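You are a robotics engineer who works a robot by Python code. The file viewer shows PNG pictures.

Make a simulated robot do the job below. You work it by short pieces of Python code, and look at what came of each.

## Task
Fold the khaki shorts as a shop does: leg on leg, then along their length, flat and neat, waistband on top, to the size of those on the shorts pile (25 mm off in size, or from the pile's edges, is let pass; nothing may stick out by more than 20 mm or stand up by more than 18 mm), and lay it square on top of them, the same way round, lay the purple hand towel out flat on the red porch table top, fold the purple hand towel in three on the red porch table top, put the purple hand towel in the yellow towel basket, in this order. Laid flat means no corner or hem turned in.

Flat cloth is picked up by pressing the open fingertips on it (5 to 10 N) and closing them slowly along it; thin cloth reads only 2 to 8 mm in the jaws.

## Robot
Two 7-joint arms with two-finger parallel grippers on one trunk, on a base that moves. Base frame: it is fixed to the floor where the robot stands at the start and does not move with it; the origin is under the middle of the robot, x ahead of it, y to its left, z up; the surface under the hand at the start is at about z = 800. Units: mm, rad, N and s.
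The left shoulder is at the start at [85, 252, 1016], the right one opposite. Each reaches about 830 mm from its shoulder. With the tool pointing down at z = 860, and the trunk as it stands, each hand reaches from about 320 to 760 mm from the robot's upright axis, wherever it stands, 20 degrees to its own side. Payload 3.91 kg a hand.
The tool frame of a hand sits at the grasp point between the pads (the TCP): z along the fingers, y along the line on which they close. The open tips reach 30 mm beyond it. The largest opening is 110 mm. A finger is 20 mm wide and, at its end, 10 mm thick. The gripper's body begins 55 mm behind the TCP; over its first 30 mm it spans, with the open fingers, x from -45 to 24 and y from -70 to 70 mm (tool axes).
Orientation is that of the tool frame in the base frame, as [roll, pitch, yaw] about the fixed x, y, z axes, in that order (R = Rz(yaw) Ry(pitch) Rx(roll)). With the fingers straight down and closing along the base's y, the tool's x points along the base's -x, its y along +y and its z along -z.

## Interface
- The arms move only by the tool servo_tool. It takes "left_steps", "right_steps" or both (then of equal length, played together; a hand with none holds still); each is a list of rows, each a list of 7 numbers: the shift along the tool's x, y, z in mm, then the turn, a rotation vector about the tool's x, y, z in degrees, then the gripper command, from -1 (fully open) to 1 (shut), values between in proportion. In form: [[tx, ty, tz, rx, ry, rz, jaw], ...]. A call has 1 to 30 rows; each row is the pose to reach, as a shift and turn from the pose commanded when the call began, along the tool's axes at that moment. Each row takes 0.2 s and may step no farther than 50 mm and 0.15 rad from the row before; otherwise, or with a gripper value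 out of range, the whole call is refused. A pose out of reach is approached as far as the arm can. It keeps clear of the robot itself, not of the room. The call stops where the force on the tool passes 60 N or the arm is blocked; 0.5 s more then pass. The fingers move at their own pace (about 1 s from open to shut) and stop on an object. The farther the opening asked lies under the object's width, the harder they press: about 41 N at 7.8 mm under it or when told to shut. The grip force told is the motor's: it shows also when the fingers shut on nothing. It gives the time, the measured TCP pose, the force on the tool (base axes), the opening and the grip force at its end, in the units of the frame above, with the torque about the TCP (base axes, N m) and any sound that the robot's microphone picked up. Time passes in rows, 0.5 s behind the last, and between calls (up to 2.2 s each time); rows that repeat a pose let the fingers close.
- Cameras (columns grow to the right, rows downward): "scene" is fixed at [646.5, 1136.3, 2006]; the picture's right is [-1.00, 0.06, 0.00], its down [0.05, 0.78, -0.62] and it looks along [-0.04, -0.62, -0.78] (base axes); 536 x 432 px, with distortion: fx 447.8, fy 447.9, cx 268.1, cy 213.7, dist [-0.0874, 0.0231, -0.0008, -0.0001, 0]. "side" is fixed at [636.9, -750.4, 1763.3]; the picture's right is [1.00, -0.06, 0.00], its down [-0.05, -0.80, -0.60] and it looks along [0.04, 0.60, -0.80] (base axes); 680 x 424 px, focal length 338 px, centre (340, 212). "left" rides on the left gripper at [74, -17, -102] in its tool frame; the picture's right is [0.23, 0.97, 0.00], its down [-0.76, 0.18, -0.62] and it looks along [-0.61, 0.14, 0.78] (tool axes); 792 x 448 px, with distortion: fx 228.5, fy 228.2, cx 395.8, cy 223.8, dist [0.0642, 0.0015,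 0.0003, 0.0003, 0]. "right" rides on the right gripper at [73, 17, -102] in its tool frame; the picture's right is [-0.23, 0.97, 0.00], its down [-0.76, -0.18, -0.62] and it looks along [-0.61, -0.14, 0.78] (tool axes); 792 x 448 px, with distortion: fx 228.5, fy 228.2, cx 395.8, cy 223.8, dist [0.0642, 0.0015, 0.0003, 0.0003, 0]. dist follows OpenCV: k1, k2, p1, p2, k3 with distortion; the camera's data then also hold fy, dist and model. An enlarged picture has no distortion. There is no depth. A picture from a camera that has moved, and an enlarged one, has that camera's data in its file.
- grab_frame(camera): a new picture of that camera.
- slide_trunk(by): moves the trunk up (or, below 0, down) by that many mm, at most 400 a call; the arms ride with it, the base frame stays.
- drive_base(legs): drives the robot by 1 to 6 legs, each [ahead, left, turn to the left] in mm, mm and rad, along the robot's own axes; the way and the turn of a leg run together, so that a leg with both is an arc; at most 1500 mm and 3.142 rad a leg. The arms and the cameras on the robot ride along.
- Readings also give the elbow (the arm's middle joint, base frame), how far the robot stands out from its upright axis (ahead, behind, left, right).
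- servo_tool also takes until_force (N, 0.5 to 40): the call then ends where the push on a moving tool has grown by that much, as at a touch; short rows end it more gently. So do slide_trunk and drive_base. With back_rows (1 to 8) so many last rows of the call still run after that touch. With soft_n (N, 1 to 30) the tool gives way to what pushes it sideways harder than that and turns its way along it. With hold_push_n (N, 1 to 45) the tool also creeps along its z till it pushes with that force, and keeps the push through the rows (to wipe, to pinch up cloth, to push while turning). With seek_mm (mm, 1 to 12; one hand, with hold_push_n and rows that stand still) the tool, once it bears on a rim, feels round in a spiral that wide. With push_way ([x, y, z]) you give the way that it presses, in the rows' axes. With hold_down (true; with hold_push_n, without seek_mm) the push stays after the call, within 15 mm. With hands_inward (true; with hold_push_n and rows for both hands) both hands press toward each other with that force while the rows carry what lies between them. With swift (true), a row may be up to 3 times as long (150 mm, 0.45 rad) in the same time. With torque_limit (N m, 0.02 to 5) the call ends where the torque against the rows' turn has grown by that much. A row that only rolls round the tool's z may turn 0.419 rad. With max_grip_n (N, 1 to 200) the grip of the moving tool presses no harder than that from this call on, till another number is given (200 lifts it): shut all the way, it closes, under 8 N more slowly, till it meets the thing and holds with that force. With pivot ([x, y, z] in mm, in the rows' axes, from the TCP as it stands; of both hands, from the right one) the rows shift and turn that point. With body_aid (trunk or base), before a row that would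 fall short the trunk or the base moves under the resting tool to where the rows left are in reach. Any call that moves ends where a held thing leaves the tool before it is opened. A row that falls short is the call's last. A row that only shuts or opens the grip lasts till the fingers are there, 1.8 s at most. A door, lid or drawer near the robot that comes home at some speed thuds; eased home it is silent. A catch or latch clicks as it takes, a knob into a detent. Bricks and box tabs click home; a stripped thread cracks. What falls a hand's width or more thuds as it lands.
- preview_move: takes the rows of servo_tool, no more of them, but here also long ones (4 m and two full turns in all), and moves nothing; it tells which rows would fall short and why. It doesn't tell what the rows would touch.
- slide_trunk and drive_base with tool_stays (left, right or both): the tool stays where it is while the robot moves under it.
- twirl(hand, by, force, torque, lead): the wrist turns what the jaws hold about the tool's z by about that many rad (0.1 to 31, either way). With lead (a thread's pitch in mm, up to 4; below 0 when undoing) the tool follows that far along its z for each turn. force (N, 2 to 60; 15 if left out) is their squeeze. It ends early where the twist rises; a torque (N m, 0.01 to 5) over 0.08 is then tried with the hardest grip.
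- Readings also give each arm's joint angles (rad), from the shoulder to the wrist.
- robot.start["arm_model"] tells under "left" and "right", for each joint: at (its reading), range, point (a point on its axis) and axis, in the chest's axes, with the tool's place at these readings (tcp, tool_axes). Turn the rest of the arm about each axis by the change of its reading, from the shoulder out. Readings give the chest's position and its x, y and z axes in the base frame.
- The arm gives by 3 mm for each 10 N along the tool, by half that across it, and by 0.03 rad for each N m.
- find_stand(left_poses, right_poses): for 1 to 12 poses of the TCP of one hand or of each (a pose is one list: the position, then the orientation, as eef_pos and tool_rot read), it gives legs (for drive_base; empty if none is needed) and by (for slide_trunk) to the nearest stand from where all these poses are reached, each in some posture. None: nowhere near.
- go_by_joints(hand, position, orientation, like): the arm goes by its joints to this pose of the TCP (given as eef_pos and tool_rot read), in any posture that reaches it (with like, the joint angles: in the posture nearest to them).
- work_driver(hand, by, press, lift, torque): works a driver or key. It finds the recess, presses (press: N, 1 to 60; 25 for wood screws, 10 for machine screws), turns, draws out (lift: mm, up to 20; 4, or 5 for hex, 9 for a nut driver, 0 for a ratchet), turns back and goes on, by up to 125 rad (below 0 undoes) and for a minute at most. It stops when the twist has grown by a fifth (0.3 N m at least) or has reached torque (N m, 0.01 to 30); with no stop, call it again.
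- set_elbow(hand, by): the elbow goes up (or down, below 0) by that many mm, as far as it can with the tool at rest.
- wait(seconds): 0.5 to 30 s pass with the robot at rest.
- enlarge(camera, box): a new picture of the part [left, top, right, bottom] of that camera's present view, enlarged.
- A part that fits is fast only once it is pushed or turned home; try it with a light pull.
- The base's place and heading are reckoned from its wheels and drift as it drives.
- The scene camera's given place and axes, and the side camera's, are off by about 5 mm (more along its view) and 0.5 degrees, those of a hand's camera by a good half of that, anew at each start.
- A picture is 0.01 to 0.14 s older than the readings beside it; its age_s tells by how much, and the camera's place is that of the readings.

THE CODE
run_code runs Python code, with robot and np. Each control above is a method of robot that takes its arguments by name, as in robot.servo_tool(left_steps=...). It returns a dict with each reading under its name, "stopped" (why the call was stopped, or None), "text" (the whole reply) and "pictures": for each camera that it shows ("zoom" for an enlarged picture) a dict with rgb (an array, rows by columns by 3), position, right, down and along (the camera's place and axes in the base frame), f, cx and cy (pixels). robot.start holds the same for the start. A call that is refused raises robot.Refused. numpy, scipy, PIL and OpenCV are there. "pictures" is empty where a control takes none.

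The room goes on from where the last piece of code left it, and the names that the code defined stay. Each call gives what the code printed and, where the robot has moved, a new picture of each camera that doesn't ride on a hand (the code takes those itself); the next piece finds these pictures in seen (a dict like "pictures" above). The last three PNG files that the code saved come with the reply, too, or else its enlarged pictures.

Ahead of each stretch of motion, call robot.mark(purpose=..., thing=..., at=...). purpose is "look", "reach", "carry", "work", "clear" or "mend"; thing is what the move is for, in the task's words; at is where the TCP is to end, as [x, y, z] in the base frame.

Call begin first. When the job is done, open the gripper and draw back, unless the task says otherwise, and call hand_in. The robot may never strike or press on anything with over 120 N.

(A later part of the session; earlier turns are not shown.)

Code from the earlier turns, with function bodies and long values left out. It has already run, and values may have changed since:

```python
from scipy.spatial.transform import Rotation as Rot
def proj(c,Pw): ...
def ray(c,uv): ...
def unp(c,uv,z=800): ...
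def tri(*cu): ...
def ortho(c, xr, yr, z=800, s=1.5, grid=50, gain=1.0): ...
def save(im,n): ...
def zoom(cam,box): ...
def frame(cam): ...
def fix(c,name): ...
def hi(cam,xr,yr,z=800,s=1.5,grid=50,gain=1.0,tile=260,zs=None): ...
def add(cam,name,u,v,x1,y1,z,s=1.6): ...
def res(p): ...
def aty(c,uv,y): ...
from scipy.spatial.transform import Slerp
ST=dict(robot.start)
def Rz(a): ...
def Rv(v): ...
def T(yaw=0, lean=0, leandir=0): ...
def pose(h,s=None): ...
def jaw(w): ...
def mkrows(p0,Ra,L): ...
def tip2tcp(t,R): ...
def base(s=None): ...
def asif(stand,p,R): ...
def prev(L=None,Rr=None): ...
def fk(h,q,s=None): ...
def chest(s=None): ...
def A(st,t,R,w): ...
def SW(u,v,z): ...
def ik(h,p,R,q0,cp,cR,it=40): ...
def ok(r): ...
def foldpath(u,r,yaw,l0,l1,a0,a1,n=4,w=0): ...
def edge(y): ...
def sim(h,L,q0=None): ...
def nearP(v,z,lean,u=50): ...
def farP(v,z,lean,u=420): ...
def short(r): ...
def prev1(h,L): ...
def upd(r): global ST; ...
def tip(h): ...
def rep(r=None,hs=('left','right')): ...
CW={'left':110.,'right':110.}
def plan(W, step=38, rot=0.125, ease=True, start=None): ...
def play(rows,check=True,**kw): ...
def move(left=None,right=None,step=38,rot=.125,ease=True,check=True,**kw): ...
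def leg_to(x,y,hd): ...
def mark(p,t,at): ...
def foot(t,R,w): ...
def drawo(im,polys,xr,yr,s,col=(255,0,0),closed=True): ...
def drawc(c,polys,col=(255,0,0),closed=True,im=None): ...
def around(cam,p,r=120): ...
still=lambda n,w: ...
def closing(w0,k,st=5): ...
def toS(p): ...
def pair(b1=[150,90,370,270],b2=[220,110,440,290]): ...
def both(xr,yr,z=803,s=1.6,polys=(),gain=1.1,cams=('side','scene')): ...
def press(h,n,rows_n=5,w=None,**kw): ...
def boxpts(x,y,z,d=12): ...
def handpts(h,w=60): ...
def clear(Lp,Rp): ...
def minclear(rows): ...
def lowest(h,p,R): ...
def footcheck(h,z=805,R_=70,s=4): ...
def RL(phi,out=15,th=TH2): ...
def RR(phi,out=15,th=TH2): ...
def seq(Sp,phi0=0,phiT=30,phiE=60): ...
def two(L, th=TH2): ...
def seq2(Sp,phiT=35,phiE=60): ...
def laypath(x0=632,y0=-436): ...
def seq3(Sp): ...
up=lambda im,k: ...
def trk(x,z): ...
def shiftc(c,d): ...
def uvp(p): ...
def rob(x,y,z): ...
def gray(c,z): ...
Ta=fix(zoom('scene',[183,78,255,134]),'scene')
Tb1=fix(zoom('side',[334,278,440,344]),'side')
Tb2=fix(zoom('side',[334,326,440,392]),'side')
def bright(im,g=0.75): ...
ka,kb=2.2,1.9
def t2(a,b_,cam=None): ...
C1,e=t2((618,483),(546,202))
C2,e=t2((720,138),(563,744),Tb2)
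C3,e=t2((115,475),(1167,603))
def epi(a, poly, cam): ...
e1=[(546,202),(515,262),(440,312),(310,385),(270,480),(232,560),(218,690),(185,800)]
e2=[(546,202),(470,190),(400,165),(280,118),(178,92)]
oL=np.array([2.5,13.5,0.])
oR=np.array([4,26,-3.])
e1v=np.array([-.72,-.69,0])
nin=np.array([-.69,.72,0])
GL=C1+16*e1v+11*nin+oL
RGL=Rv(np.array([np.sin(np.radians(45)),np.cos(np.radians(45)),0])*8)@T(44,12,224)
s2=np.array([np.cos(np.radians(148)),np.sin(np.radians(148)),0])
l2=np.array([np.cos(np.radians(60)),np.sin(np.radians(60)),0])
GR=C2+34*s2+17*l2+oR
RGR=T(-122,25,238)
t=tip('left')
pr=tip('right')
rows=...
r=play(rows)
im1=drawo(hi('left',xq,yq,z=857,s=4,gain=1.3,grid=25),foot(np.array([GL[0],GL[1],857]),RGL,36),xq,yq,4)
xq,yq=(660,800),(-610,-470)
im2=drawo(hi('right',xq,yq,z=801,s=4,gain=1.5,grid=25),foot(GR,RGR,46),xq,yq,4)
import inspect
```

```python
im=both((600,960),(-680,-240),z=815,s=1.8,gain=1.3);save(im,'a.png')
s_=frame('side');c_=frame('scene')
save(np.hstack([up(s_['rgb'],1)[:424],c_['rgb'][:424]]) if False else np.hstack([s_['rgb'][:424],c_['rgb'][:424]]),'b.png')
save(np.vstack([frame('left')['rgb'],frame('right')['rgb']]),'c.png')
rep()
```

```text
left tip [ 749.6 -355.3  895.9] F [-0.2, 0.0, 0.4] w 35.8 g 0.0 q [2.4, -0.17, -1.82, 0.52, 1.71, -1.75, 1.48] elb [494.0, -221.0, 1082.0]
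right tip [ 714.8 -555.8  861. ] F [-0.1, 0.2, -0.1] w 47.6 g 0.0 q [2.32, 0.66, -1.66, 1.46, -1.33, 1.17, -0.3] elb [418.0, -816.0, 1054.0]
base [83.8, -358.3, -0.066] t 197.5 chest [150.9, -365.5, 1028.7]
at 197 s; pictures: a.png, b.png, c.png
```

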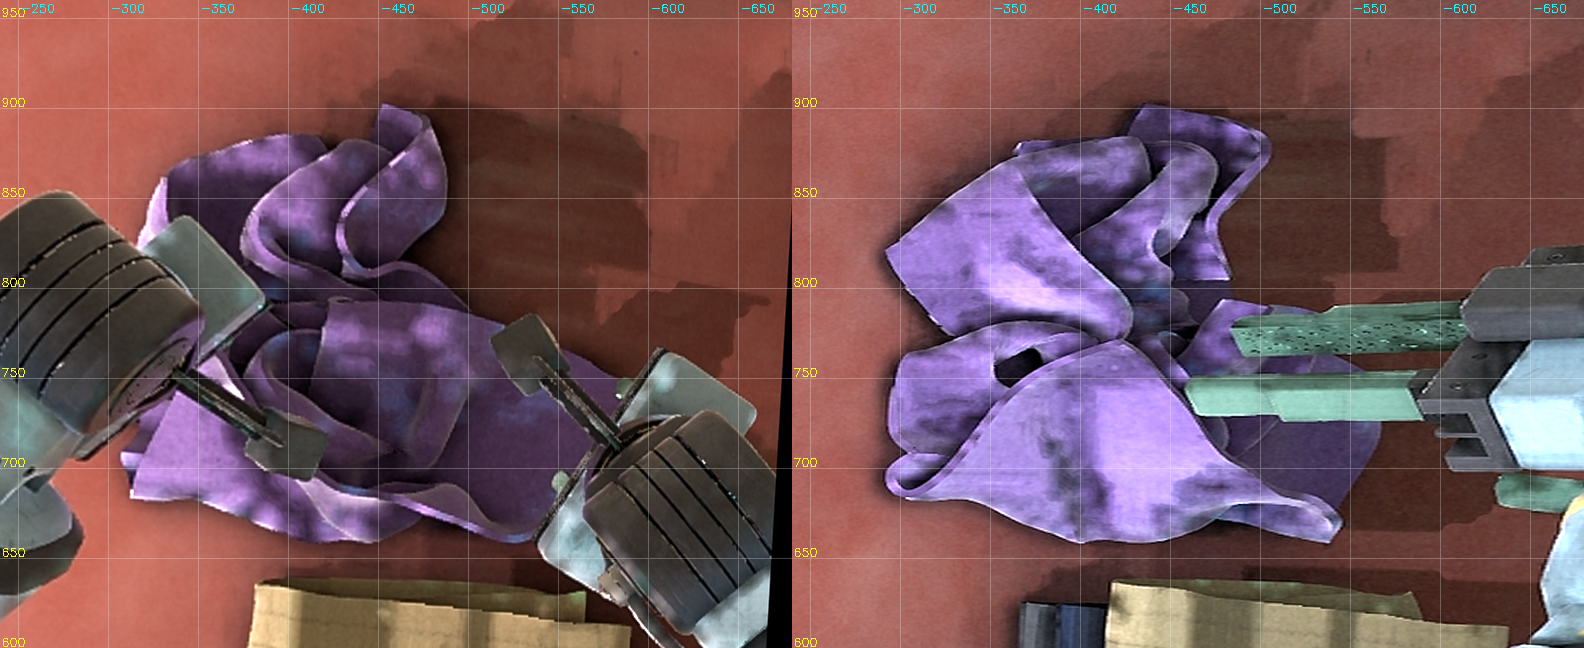

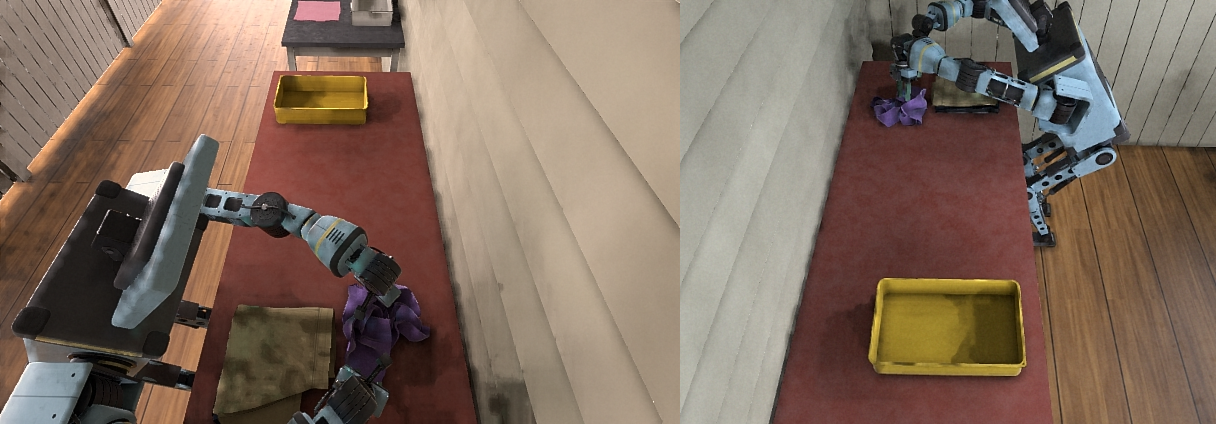

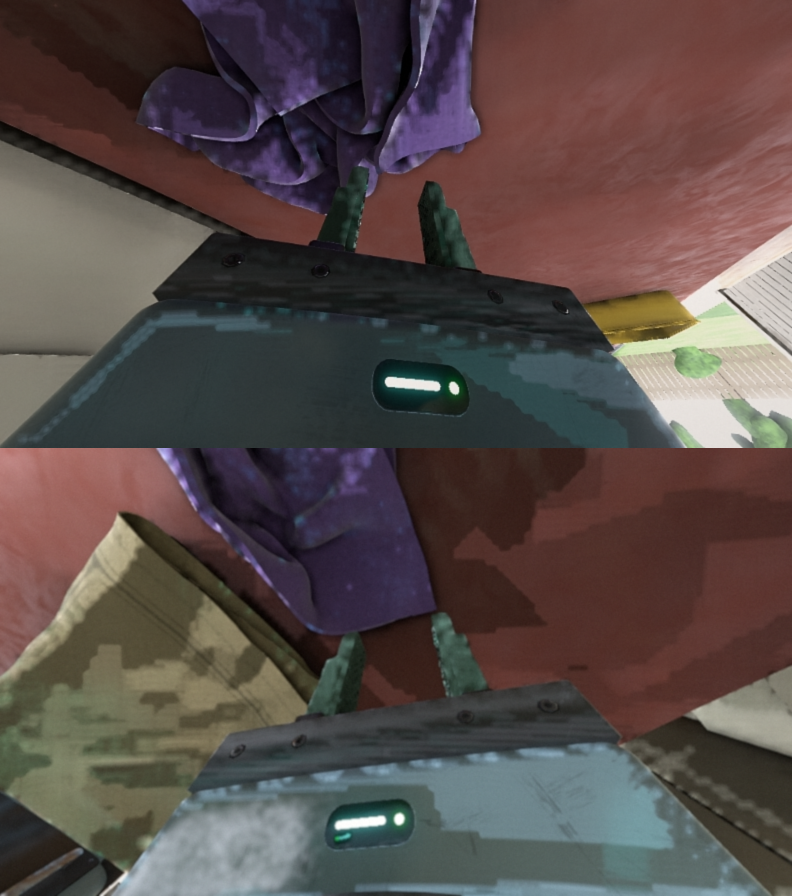

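```python
print(RGL.round(3),RGR.round(3))
GR2=GR+4*s2
zl=RGL[:,2]
tL=np.array([749.6,-354.5,838.])
rows=plan(dict(left=[(tL,RGL,36)],right=[(GR2-RGR[:,2]*10,RGR,46)]),step=20)
a={h+'_steps':mkrows(*pose(h),L) for h,L in rows.items()}
pv=robot.preview_move(**a);print(pv['text']);print(minclear(rows))
save(np.hstack([footcheck('left',z=857),footcheck('left',z=840)]),'a.png')
z_=zoom('left',[290,60,500,200]);save(z_['rgb'],'b.png')
```

```text
[[-0.724 -0.688  0.053]
 [-0.659  0.712  0.241]
 [-0.204  0.139 -0.969]] [[ 0.48   0.848  0.224]
 [ 0.769 -0.53   0.358]
 [ 0.423  0.    -0.906]]
every row is in reach
35
at 197 s; pictures: scene, side, a.png, b.png
```

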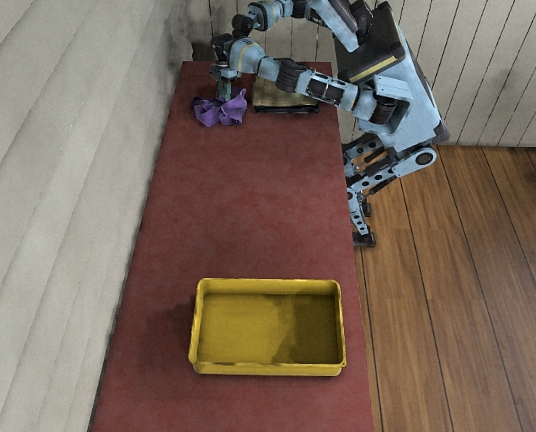

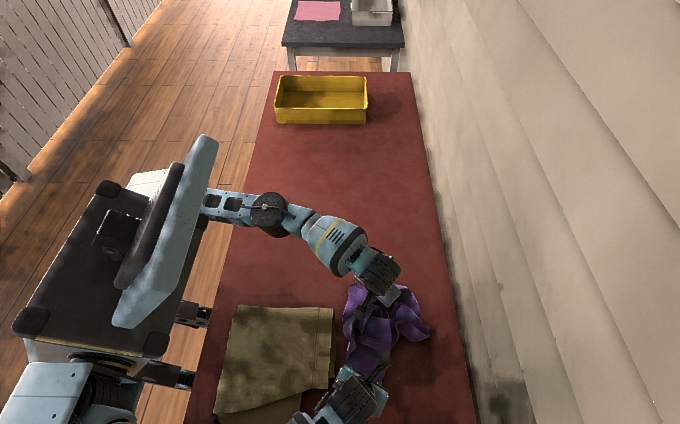

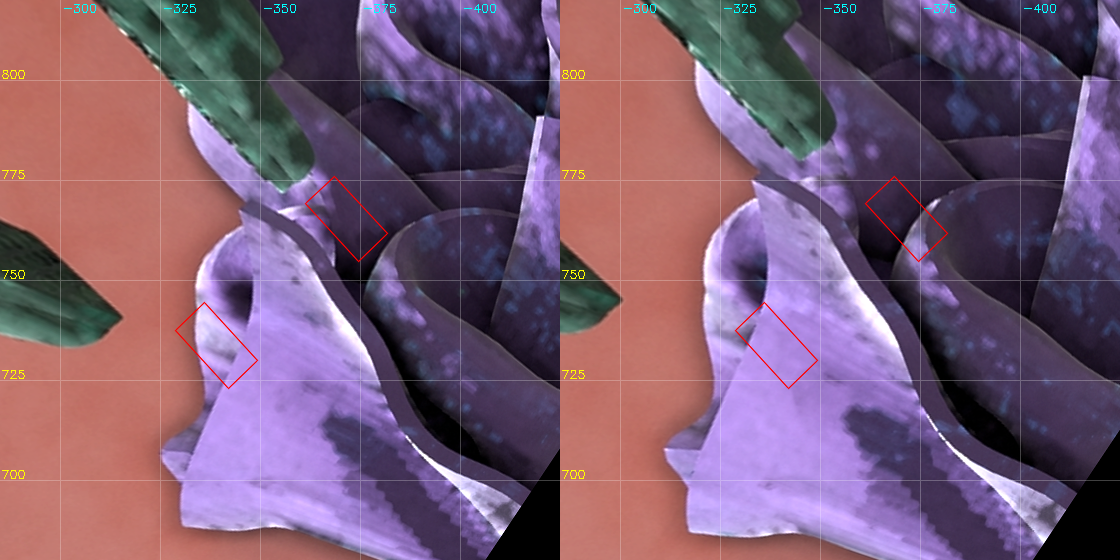

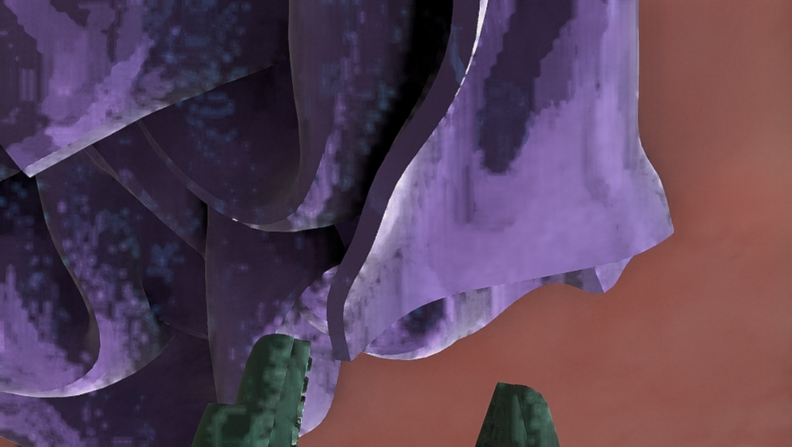

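```python
mark('reach','purple hand towel',tip2tcp(tL,RGL))
r=play(rows);rep(r)
zl_=zoom('left',[290,100,500,240]);zr_=zoom('right',[290,100,500,240])
save(np.hstack([zl_['rgb'],zr_['rgb']]),'a.png')
save(np.hstack([around('scene',C1,70)['rgb'],around('side',C2,70)['rgb'][:432] if False else np.zeros((432,10,3),np.uint8)]),'b.png')
save(np.hstack([footcheck('left',z=845),footcheck('right',z=799)]),'c.png')
```

```text
* left joints allow a turn about the tool's z of [4.538, -1.396]
  * right joints allow a turn about the tool's z of [3.665, -2.618]
left tip [ 750.1 -354.4  837.8] F [-0.1, 0.1, 0.3] w 35.6 g 0.0 q [2.32, -0.13, -1.83, 0.62, 1.66, -1.66, 1.54] elb [502.0, -210.0, 1056.0]
right tip [ 724.8 -534.7  808.1] F [-0.1, -0.2, 0.3] w 45.6 g 0.1 q [2.24, 0.6, -1.7, 1.42, -1.37, 1.06, -0.32] elb [430.0, -801.0, 1033.0]
base [83.9, -358.3, -0.067] t 199.0 chest [150.9, -365.6, 1030.0]
Traceback (most recent call last):
  File "code82", line 6, in <module>
    save(np.hstack([around('scene',C1,70)['rgb'],around('side',C2,70)['rgb'][:432] if False else np.zeros((432,10,3),np.uint8)]),'b.png')
         ~~~~~~~~~^^^^^^^^^^^^^^^^^^^^^^^^^^^^^^^^^^^^^^^^^^^^^^^^^^^^^^^^^^^^^^^^^^^^^^^^^^^^^^^^^^^^^^^^^^^^^^^^^^^^^^^^^^^^^^
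ValueError: all the input array dimensions except for the concatenation axis must match exactly, but along dimension 0, the array at index 0 has size 434 and the array at index 1 has size 432
at 199 s; pictures: scene, side, a.png
```

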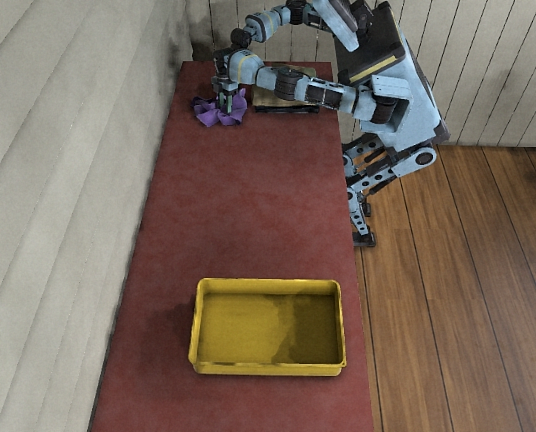

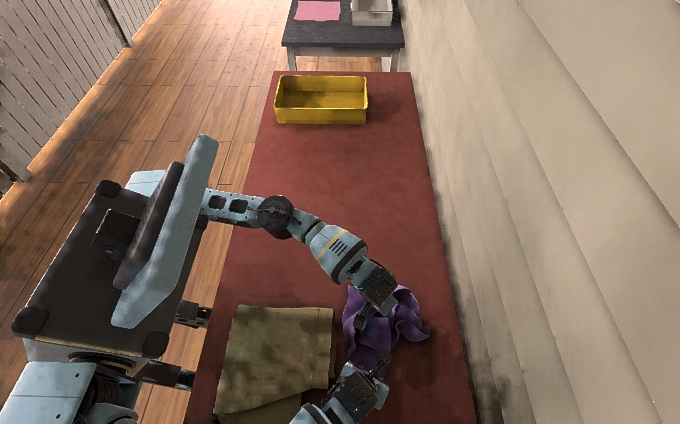

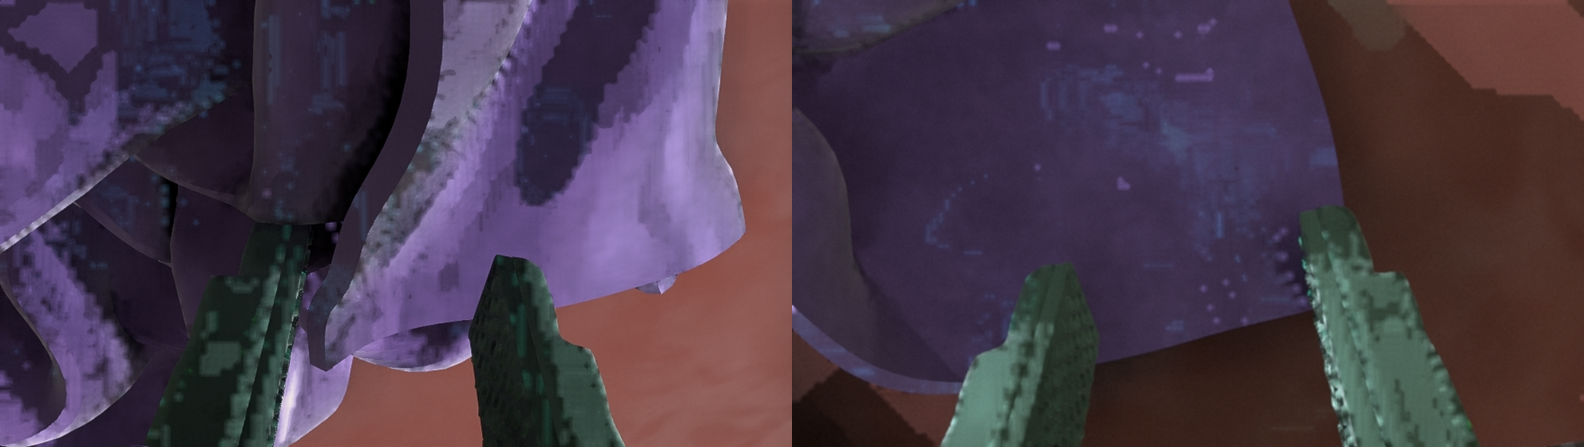

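```python
def hs(L):
    H=max(a.shape[0] for a in L)
    return np.hstack([np.pad(a,((0,H-a.shape[0]),(0,0),(0,0))) for a in L])
save(hs([around('scene',C1-[0,0,15],70)['rgb'],around('side',C2,70)['rgb']]),'b.png')
save(hs([footcheck('left',z=845),footcheck('right',z=799)]),'c.png')
```

```text
at 199 s; pictures: b.png, c.png
```

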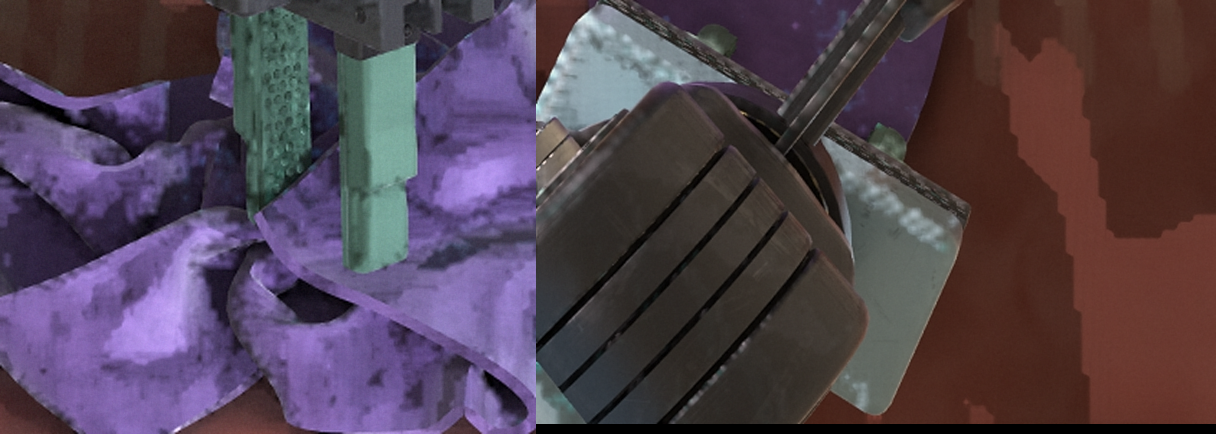

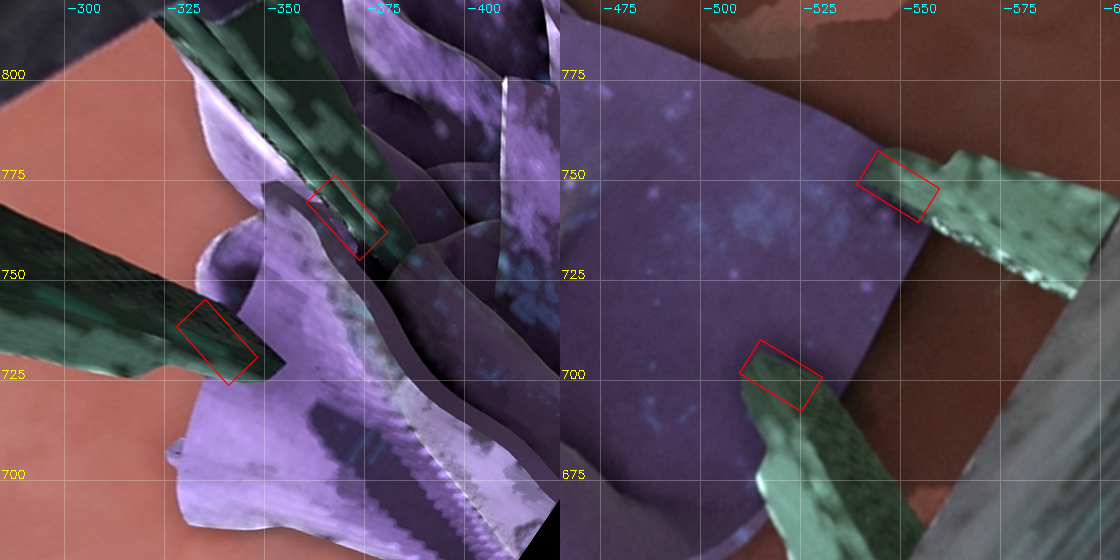

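```python
mark('work','purple hand towel',pose('left')[0])
r=upd(robot.servo_tool(left_steps=closing(36,-0.6,st=7),max_grip_n=25));CW['left']=0;rep(r,['left'])
mark('work','purple hand towel',pose('right')[0]-[0,0,9])
pw=(pose('right')[1].T@np.array([0,0,-1.])).round(3).tolist()
r=upd(robot.servo_tool(right_steps=still(5,46),hold_push_n=7,push_way=pw));rep(r,['right'])
save(hs([zoom('left',[290,100,500,240])['rgb'],zoom('right',[290,100,500,240])['rgb']]),'a.png')
```

```text
* left_mean force [-0.16, 0.14, 0.28]
  * right_mean force [-0.14, -0.17, 0.24]
  * left joints allow a turn about the tool's z of [4.363, -1.396]
left tip [ 755.7 -360.7  836.3] F [-0.3, 0.2, 0.3] w 3.0 g 32.5 q [2.3, -0.2, -1.83, 0.48, 1.66, -1.67, 1.47] elb [496.0, -231.0, 1048.0]
base [83.9, -358.3, -0.067] t 200.5 chest [150.8, -365.6, 1030.0]
  * left_mean force [-0.22, 0.2, 0.24]
  * right_mean force [-0.12, -0.84, 4.89]
  * right joints allow a turn about the tool's z of [3.665, -2.618]
right tip [ 724.8 -534.6  805.7] F [-0.4, -1.0, 6.3] w 45.6 g 0.0 q [2.23, 0.6, -1.7, 1.42, -1.37, 1.05, -0.32] elb [430.0, -801.0, 1031.0]
base [83.9, -358.3, -0.067] t 201.8 chest [150.4, -365.5, 1030.0]
at 202 s; pictures: scene, side, a.png
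```

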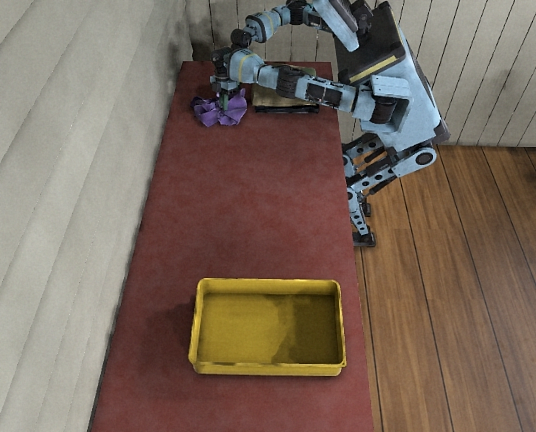

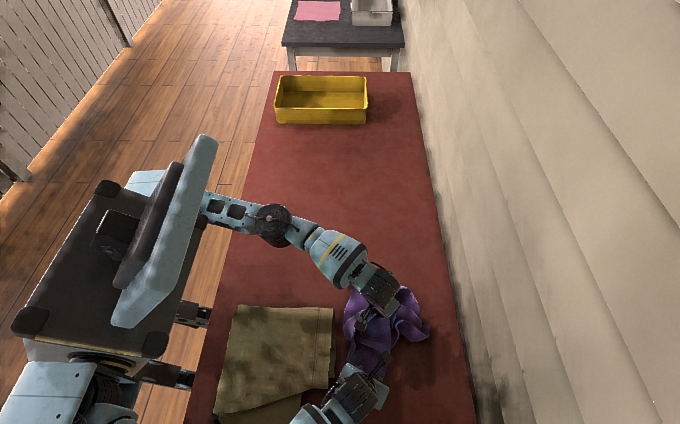

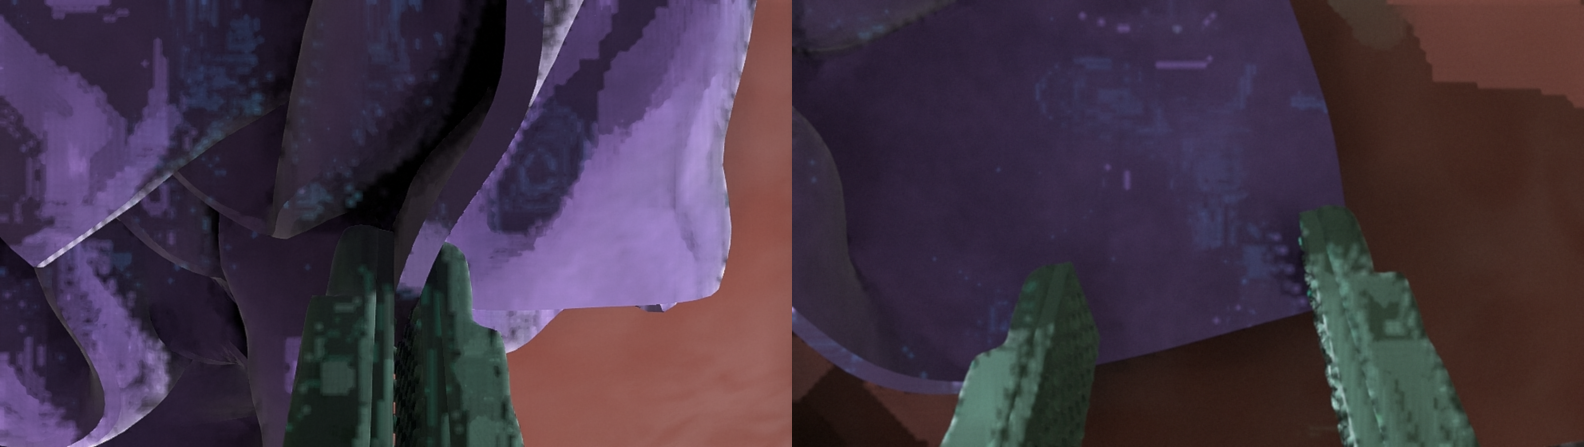

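```python
r=upd(robot.servo_tool(right_steps=closing(46,0.0),hold_push_n=7,push_way=pw,max_grip_n=25));CW['right']=0;rep(r,['right'])
save(hs([zoom('right',[290,100,500,240])['rgb'],around('scene',C1-[0,0,15],70)['rgb']]),'a.png')
```

```text
* left_mean force [-0.2, 0.2, 0.25]
  * right_mean force [0.09, 0.08, 6.94]
  * right joints allow a turn about the tool's z of [3.665, -2.618]
right tip [ 725.3 -535.   805.5] F [0.9, -0.5, 7.4] w 4.1 g 26.2 q [2.23, 0.6, -1.7, 1.42, -1.38, 1.05, -0.31] elb [430.0, -801.0, 1031.0]
base [83.9, -358.3, -0.067] t 205.8 chest [150.4, -365.4, 1030.0]
at 206 s; pictures: scene, side, a.png
```

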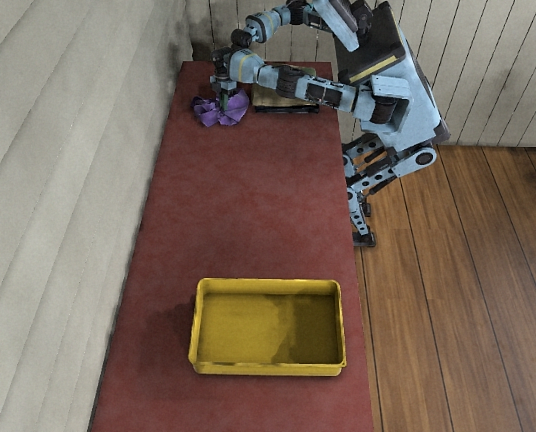

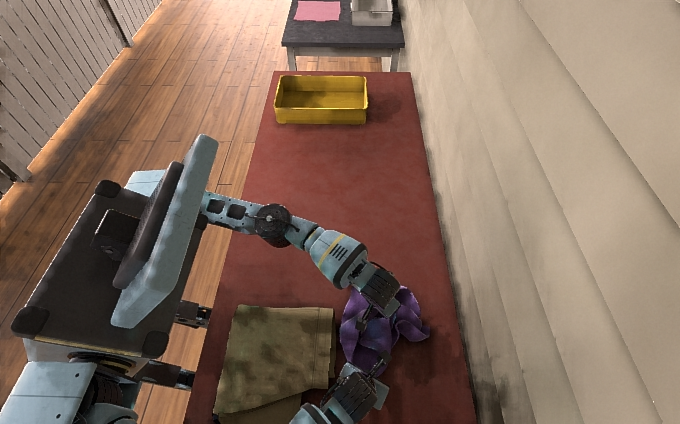

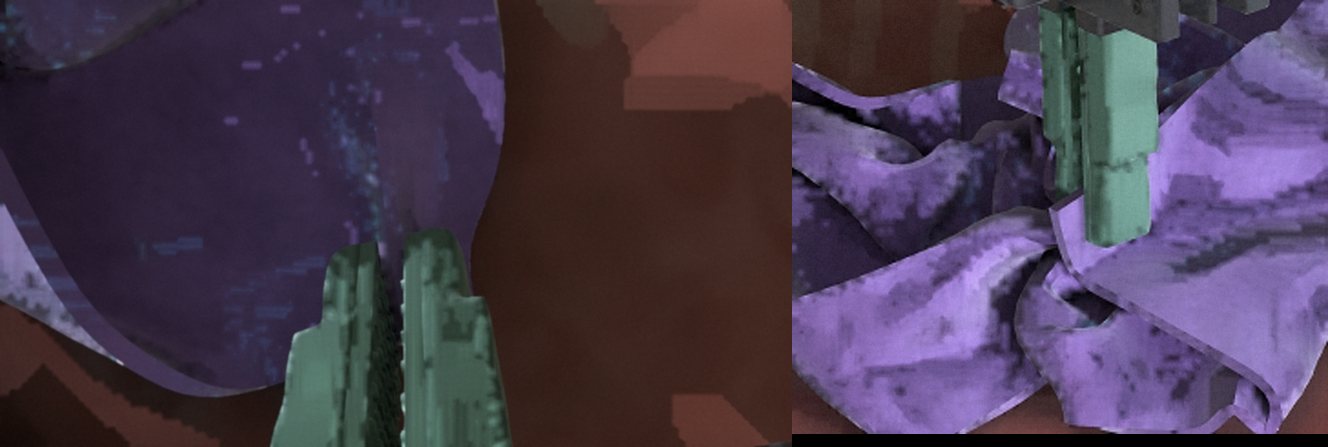

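```python
def RRt(phi,th=-4): return T(-180+th,phi,180+th)
def sl(Ra,Rb,f): return Slerp([0,1],Rot.from_matrix([Ra,Rb]))(f).as_matrix()
RLf=RL(35,out=12,th=-4);RRf=RRt(30)
def liftplan(zt=1320,xt=740):
    L=[((760,-358,900),sl(RGL,RLf,.1),0),((765,-335,1050),sl(RGL,RLf,.6),0),((xt+15,-290,zt),RLf,0)]
    R_=[((732,-537,880),sl(RGR,RRf,.1),0),((748,-535,1046),sl(RGR,RRf,.6),0),((xt,-497,zt-4),RRf,0)]
    return plan(dict(left=L,right=R_),step=36)
for zt,xt in((1320,740),(1250,740),(1320,700),(1200,750)):
    rows=liftplan(zt,xt)
    a={h+'_steps':mkrows(*pose(h),L) for h,L in rows.items()}
    pv=robot.preview_move(**a);print(zt,xt,len(rows['left']),pv['text'],minclear(rows))
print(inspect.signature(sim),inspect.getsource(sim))
```

```text
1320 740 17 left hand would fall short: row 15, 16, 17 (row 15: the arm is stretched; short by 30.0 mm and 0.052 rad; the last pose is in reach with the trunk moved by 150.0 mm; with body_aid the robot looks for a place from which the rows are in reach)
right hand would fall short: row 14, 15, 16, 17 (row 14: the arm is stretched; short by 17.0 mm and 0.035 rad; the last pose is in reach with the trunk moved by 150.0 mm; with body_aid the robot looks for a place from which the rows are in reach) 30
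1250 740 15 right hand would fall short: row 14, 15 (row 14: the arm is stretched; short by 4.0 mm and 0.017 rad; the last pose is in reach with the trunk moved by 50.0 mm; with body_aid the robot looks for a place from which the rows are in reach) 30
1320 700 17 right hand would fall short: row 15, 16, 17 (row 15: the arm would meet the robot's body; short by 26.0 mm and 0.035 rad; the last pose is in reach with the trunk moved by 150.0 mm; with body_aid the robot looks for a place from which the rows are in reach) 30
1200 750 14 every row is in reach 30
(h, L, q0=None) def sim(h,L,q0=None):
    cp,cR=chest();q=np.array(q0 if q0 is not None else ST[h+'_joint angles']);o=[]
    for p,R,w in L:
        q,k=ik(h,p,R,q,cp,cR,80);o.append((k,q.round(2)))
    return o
at 206 s; pictures: scene, side
```

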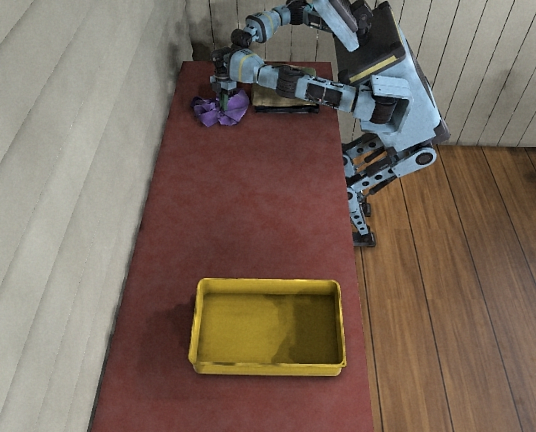

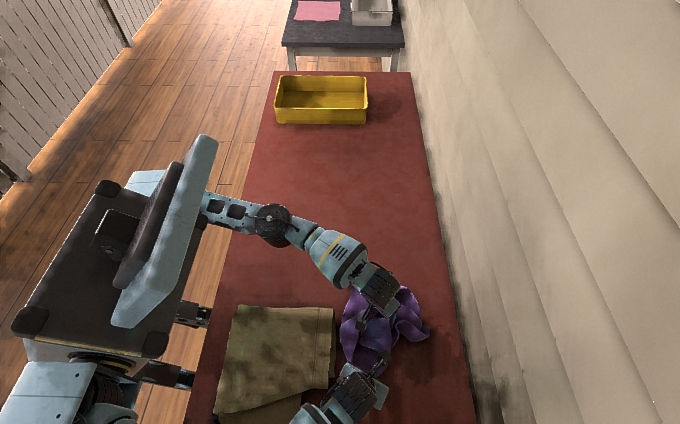

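```python
rows=liftplan(1200,750)
mark('work','purple hand towel',rows['left'][-1][0])
r=play(rows);rep(r)
pm=(tip('left')+tip('right'))/2-[0,20,190]
save(hs([around('scene',pm,300)['rgb'],around('side',pm,300)['rgb']]),'a.png')
save(np.vstack([frame('left')['rgb'],frame('right')['rgb']]),'c.png')
```

```text
* left joints allow a turn about the tool's z of [5.236, -0.698]
  * right joints allow a turn about the tool's z of [2.443, -3.491]
left tip [ 764.5 -289.4 1199.8] F [0.7, 0.1, -0.2] w 3.0 g 24.8 q [2.78, 0.3, -1.44, 0.96, 1.66, -1.54, 2.22] elb [455.0, -61.0, 1204.0]
right tip [ 752.1 -496.9 1191.1] F [0.1, 0.1, -0.3] w 4.0 g 25.3 q [2.85, 0.04, -1.65, 0.62, -1.42, 1.66, 0.59] elb [414.0, -619.0, 1222.0]
base [83.9, -358.3, -0.067] t 209.2 chest [151.3, -365.8, 1028.1]
at 210 s; pictures: scene, side, a.png, c.png
```

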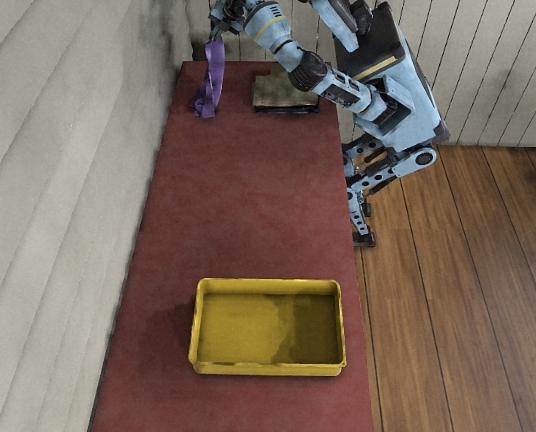

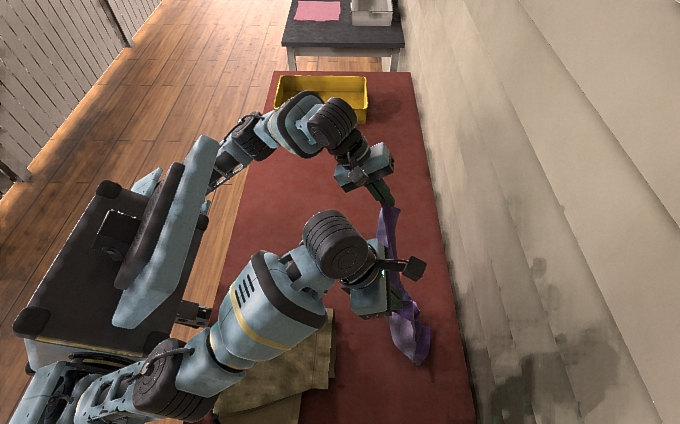

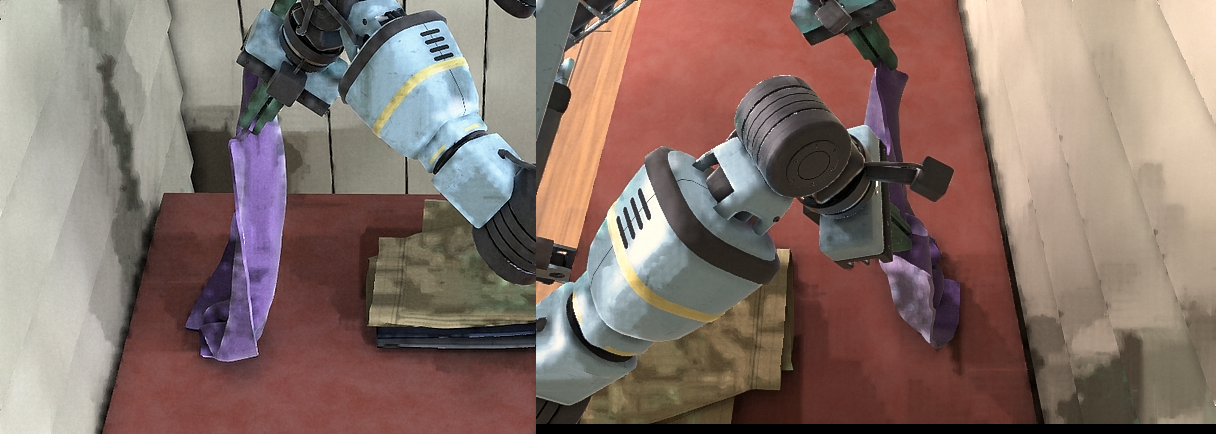

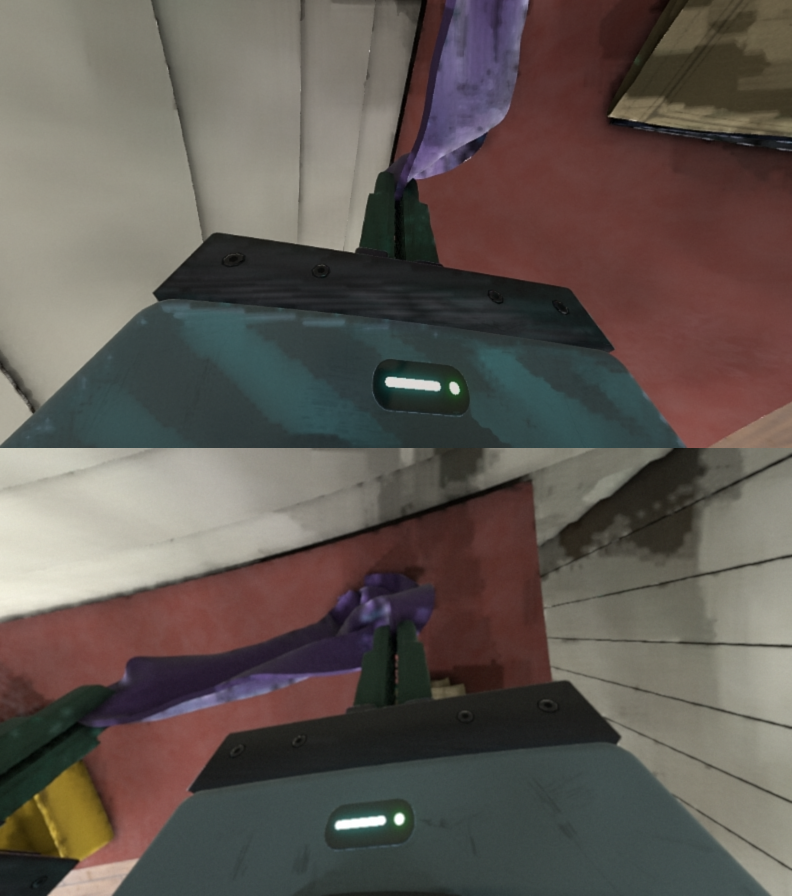

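```python
zr=zoom('right',[40,80,480,330]);zl=zoom('left',[330,0,620,220])
save(hs([bright(zr['rgb'],1.5) if False else np.clip(zr['rgb']*1.6,0,255).astype(np.uint8),np.clip(zl['rgb']*1.3,0,255).astype(np.uint8)]),'a.png')
print(robot.start['chest position'],ST['chest position'],[k for k in ST if 'chest' in k or 'trunk' in k])
print({k:ST[k] for k in ST if 'chest' in k or 'trunk' in k})
for dz,dx in((130,0),(130,-40),(150,-60)):
    L=[(tip2tcp(tip('left')+[dx,0,dz],RL(50,12,-4)),RL(50,12,-4),0)];R_=[(tip2tcp(tip('right')+[dx,0,dz],RRt(45)),RRt(45),0)]
    print(dz,dx,prev(L,R_)['text'])
```

```text
[68.3, 0.1, 1027.5] [151.3, -365.8, 1028.1] ['trunk travel left (down, up)', 'chest position', 'chest axes']
{'trunk travel left (down, up)': [-276.0, 238.0], 'chest position': [151.3, -365.8, 1028.1], 'chest axes': [[0.819, -0.0536, -0.5713], [0.0654, 0.9979, 0.0002], [0.5701, -0.0375, 0.8207]]}
130 0 right hand would fall short: row 1 (row 1: the arm would meet the robot's body; short by 61.0 mm and 0.122 rad; the last pose is in reach with the trunk moved by 150.0 mm; with body_aid the robot looks for a place from which the rows are in reach)
130 -40 every row is in reach
150 -60 every row is in reach
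at 210 s; pictures: scene, side, a.png
```

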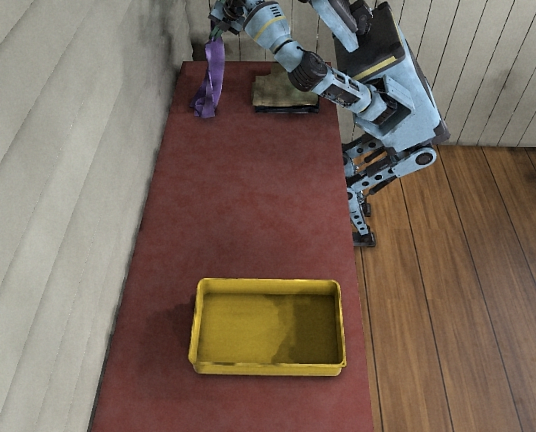

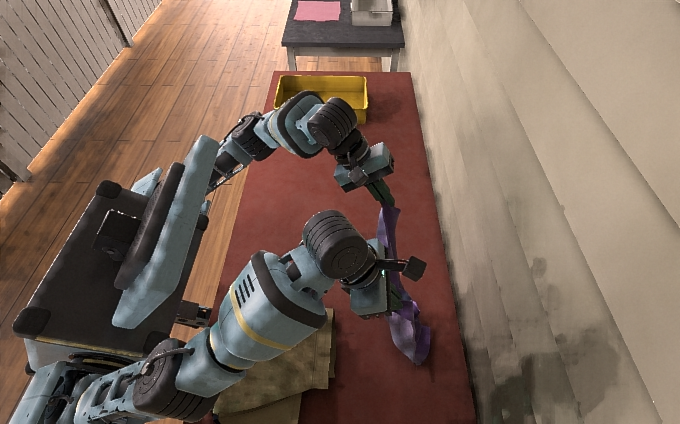

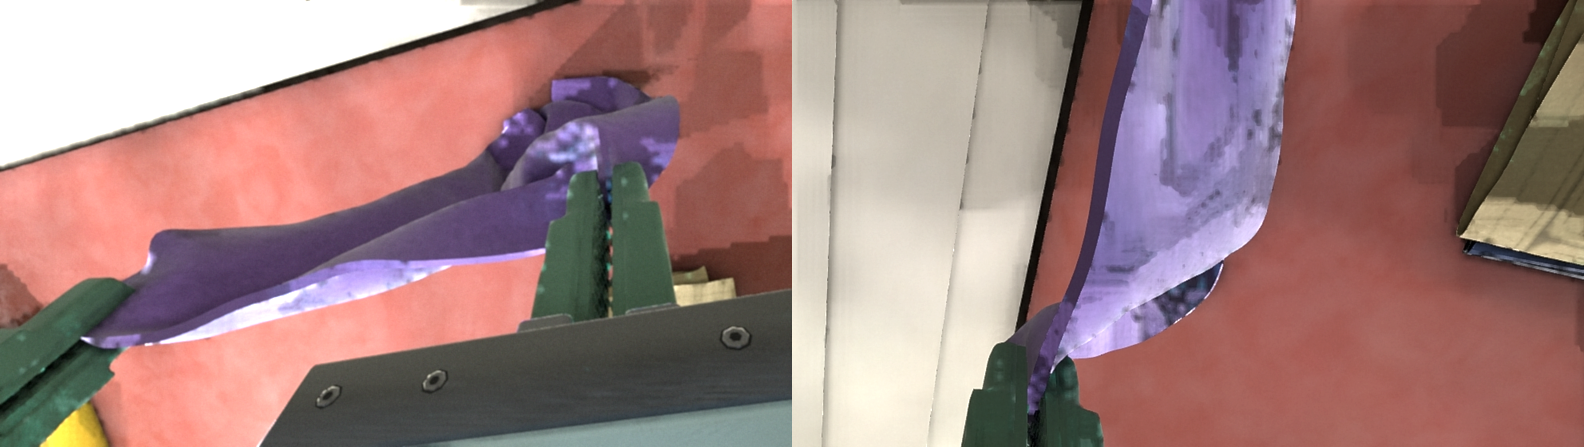

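```python
tl,tr=tip('left'),tip('right')
L=[(tl+[-5,12,70],RL(48,12,-4),0),(tl+[-25,30,145],RL(60,12,-4),0)]
R_=[(tr+[-5,4,73],RRt(44),0),(tr+[-28,14,150],RRt(58),0)]
rows=plan(dict(left=L,right=R_),step=30)
a={h+'_steps':mkrows(*pose(h),Lq) for h,Lq in rows.items()}
pv=robot.preview_move(**a);print(pv['text'],minclear(rows))
if not short(pv):
    mark('carry','purple hand towel',rows['left'][-1][0])
    r=play(rows);rep(r)
    pm=(tip('left')+tip('right'))/2-[0,20,270]
    A1=hs([around('scene',pm,340)['rgb'],around('side',pm,340)['rgb']])
    save(A1,'a.png')
    if not r.get('stopped') and abs(ST['left_force'][1])<3:
        leg=leg_to(135,76,-4.5);print(leg)
        mark('carry','purple hand towel',pose('left')[0]+[45,430,0])
        r=upd(robot.drive_base(legs=[leg]));rep(r)
        pm=(tip('left')+tip('right'))/2-[0,20,270]
        save(hs([around('scene',pm,340)['rgb'],around('side',pm,340)['rgb']]),'b.png')
        save(np.vstack([frame('left')['rgb'],frame('right')['rgb']]),'c.png')
```

```text
every row is in reach 61
  * left joints allow a turn about the tool's z of [5.061, -0.873]
  * right joints allow a turn about the tool's z of [2.269, -3.665]
left tip [ 739.8 -260.  1344.4] F [1.0, 0.4, 0.1] w 3.0 g 24.9 q [2.79, 0.36, -1.07, 1.08, 1.23, -1.53, 2.18] elb [444.0, -41.0, 1213.0]
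right tip [ 724.5 -482.8 1341.8] F [0.3, -0.1, -0.4] w 4.0 g 25.7 q [2.92, 0.11, -1.28, 0.87, -1.95, 1.59, 0.72] elb [390.0, -642.0, 1248.0]
base [83.9, -358.3, -0.067] t 212.4 chest [151.3, -365.7, 1027.7]
[19.388782707896222, 436.8682836125609, -0.011539816339744824]
left tip [ 792.2  165.3 1344.2] F [1.1, 0.4, -0.2] w 3.0 g 24.8 q [2.79, 0.36, -1.07, 1.08, 1.23, -1.54, 2.17] elb [499.0, 388.0, 1213.0]
right tip [ 773.8  -57.9 1340.9] F [0.4, -0.1, 0.1] w 4.0 g 25.5 q [2.92, 0.11, -1.28, 0.88, -1.95, 1.59, 0.72] elb [438.0, -212.0, 1248.0]
base [135.6, 73.4, -0.077] t 217.8 chest [202.2, 67.7, 1027.5]
at 220 s; pictures: scene, side, a.png, b.png, c.png
```

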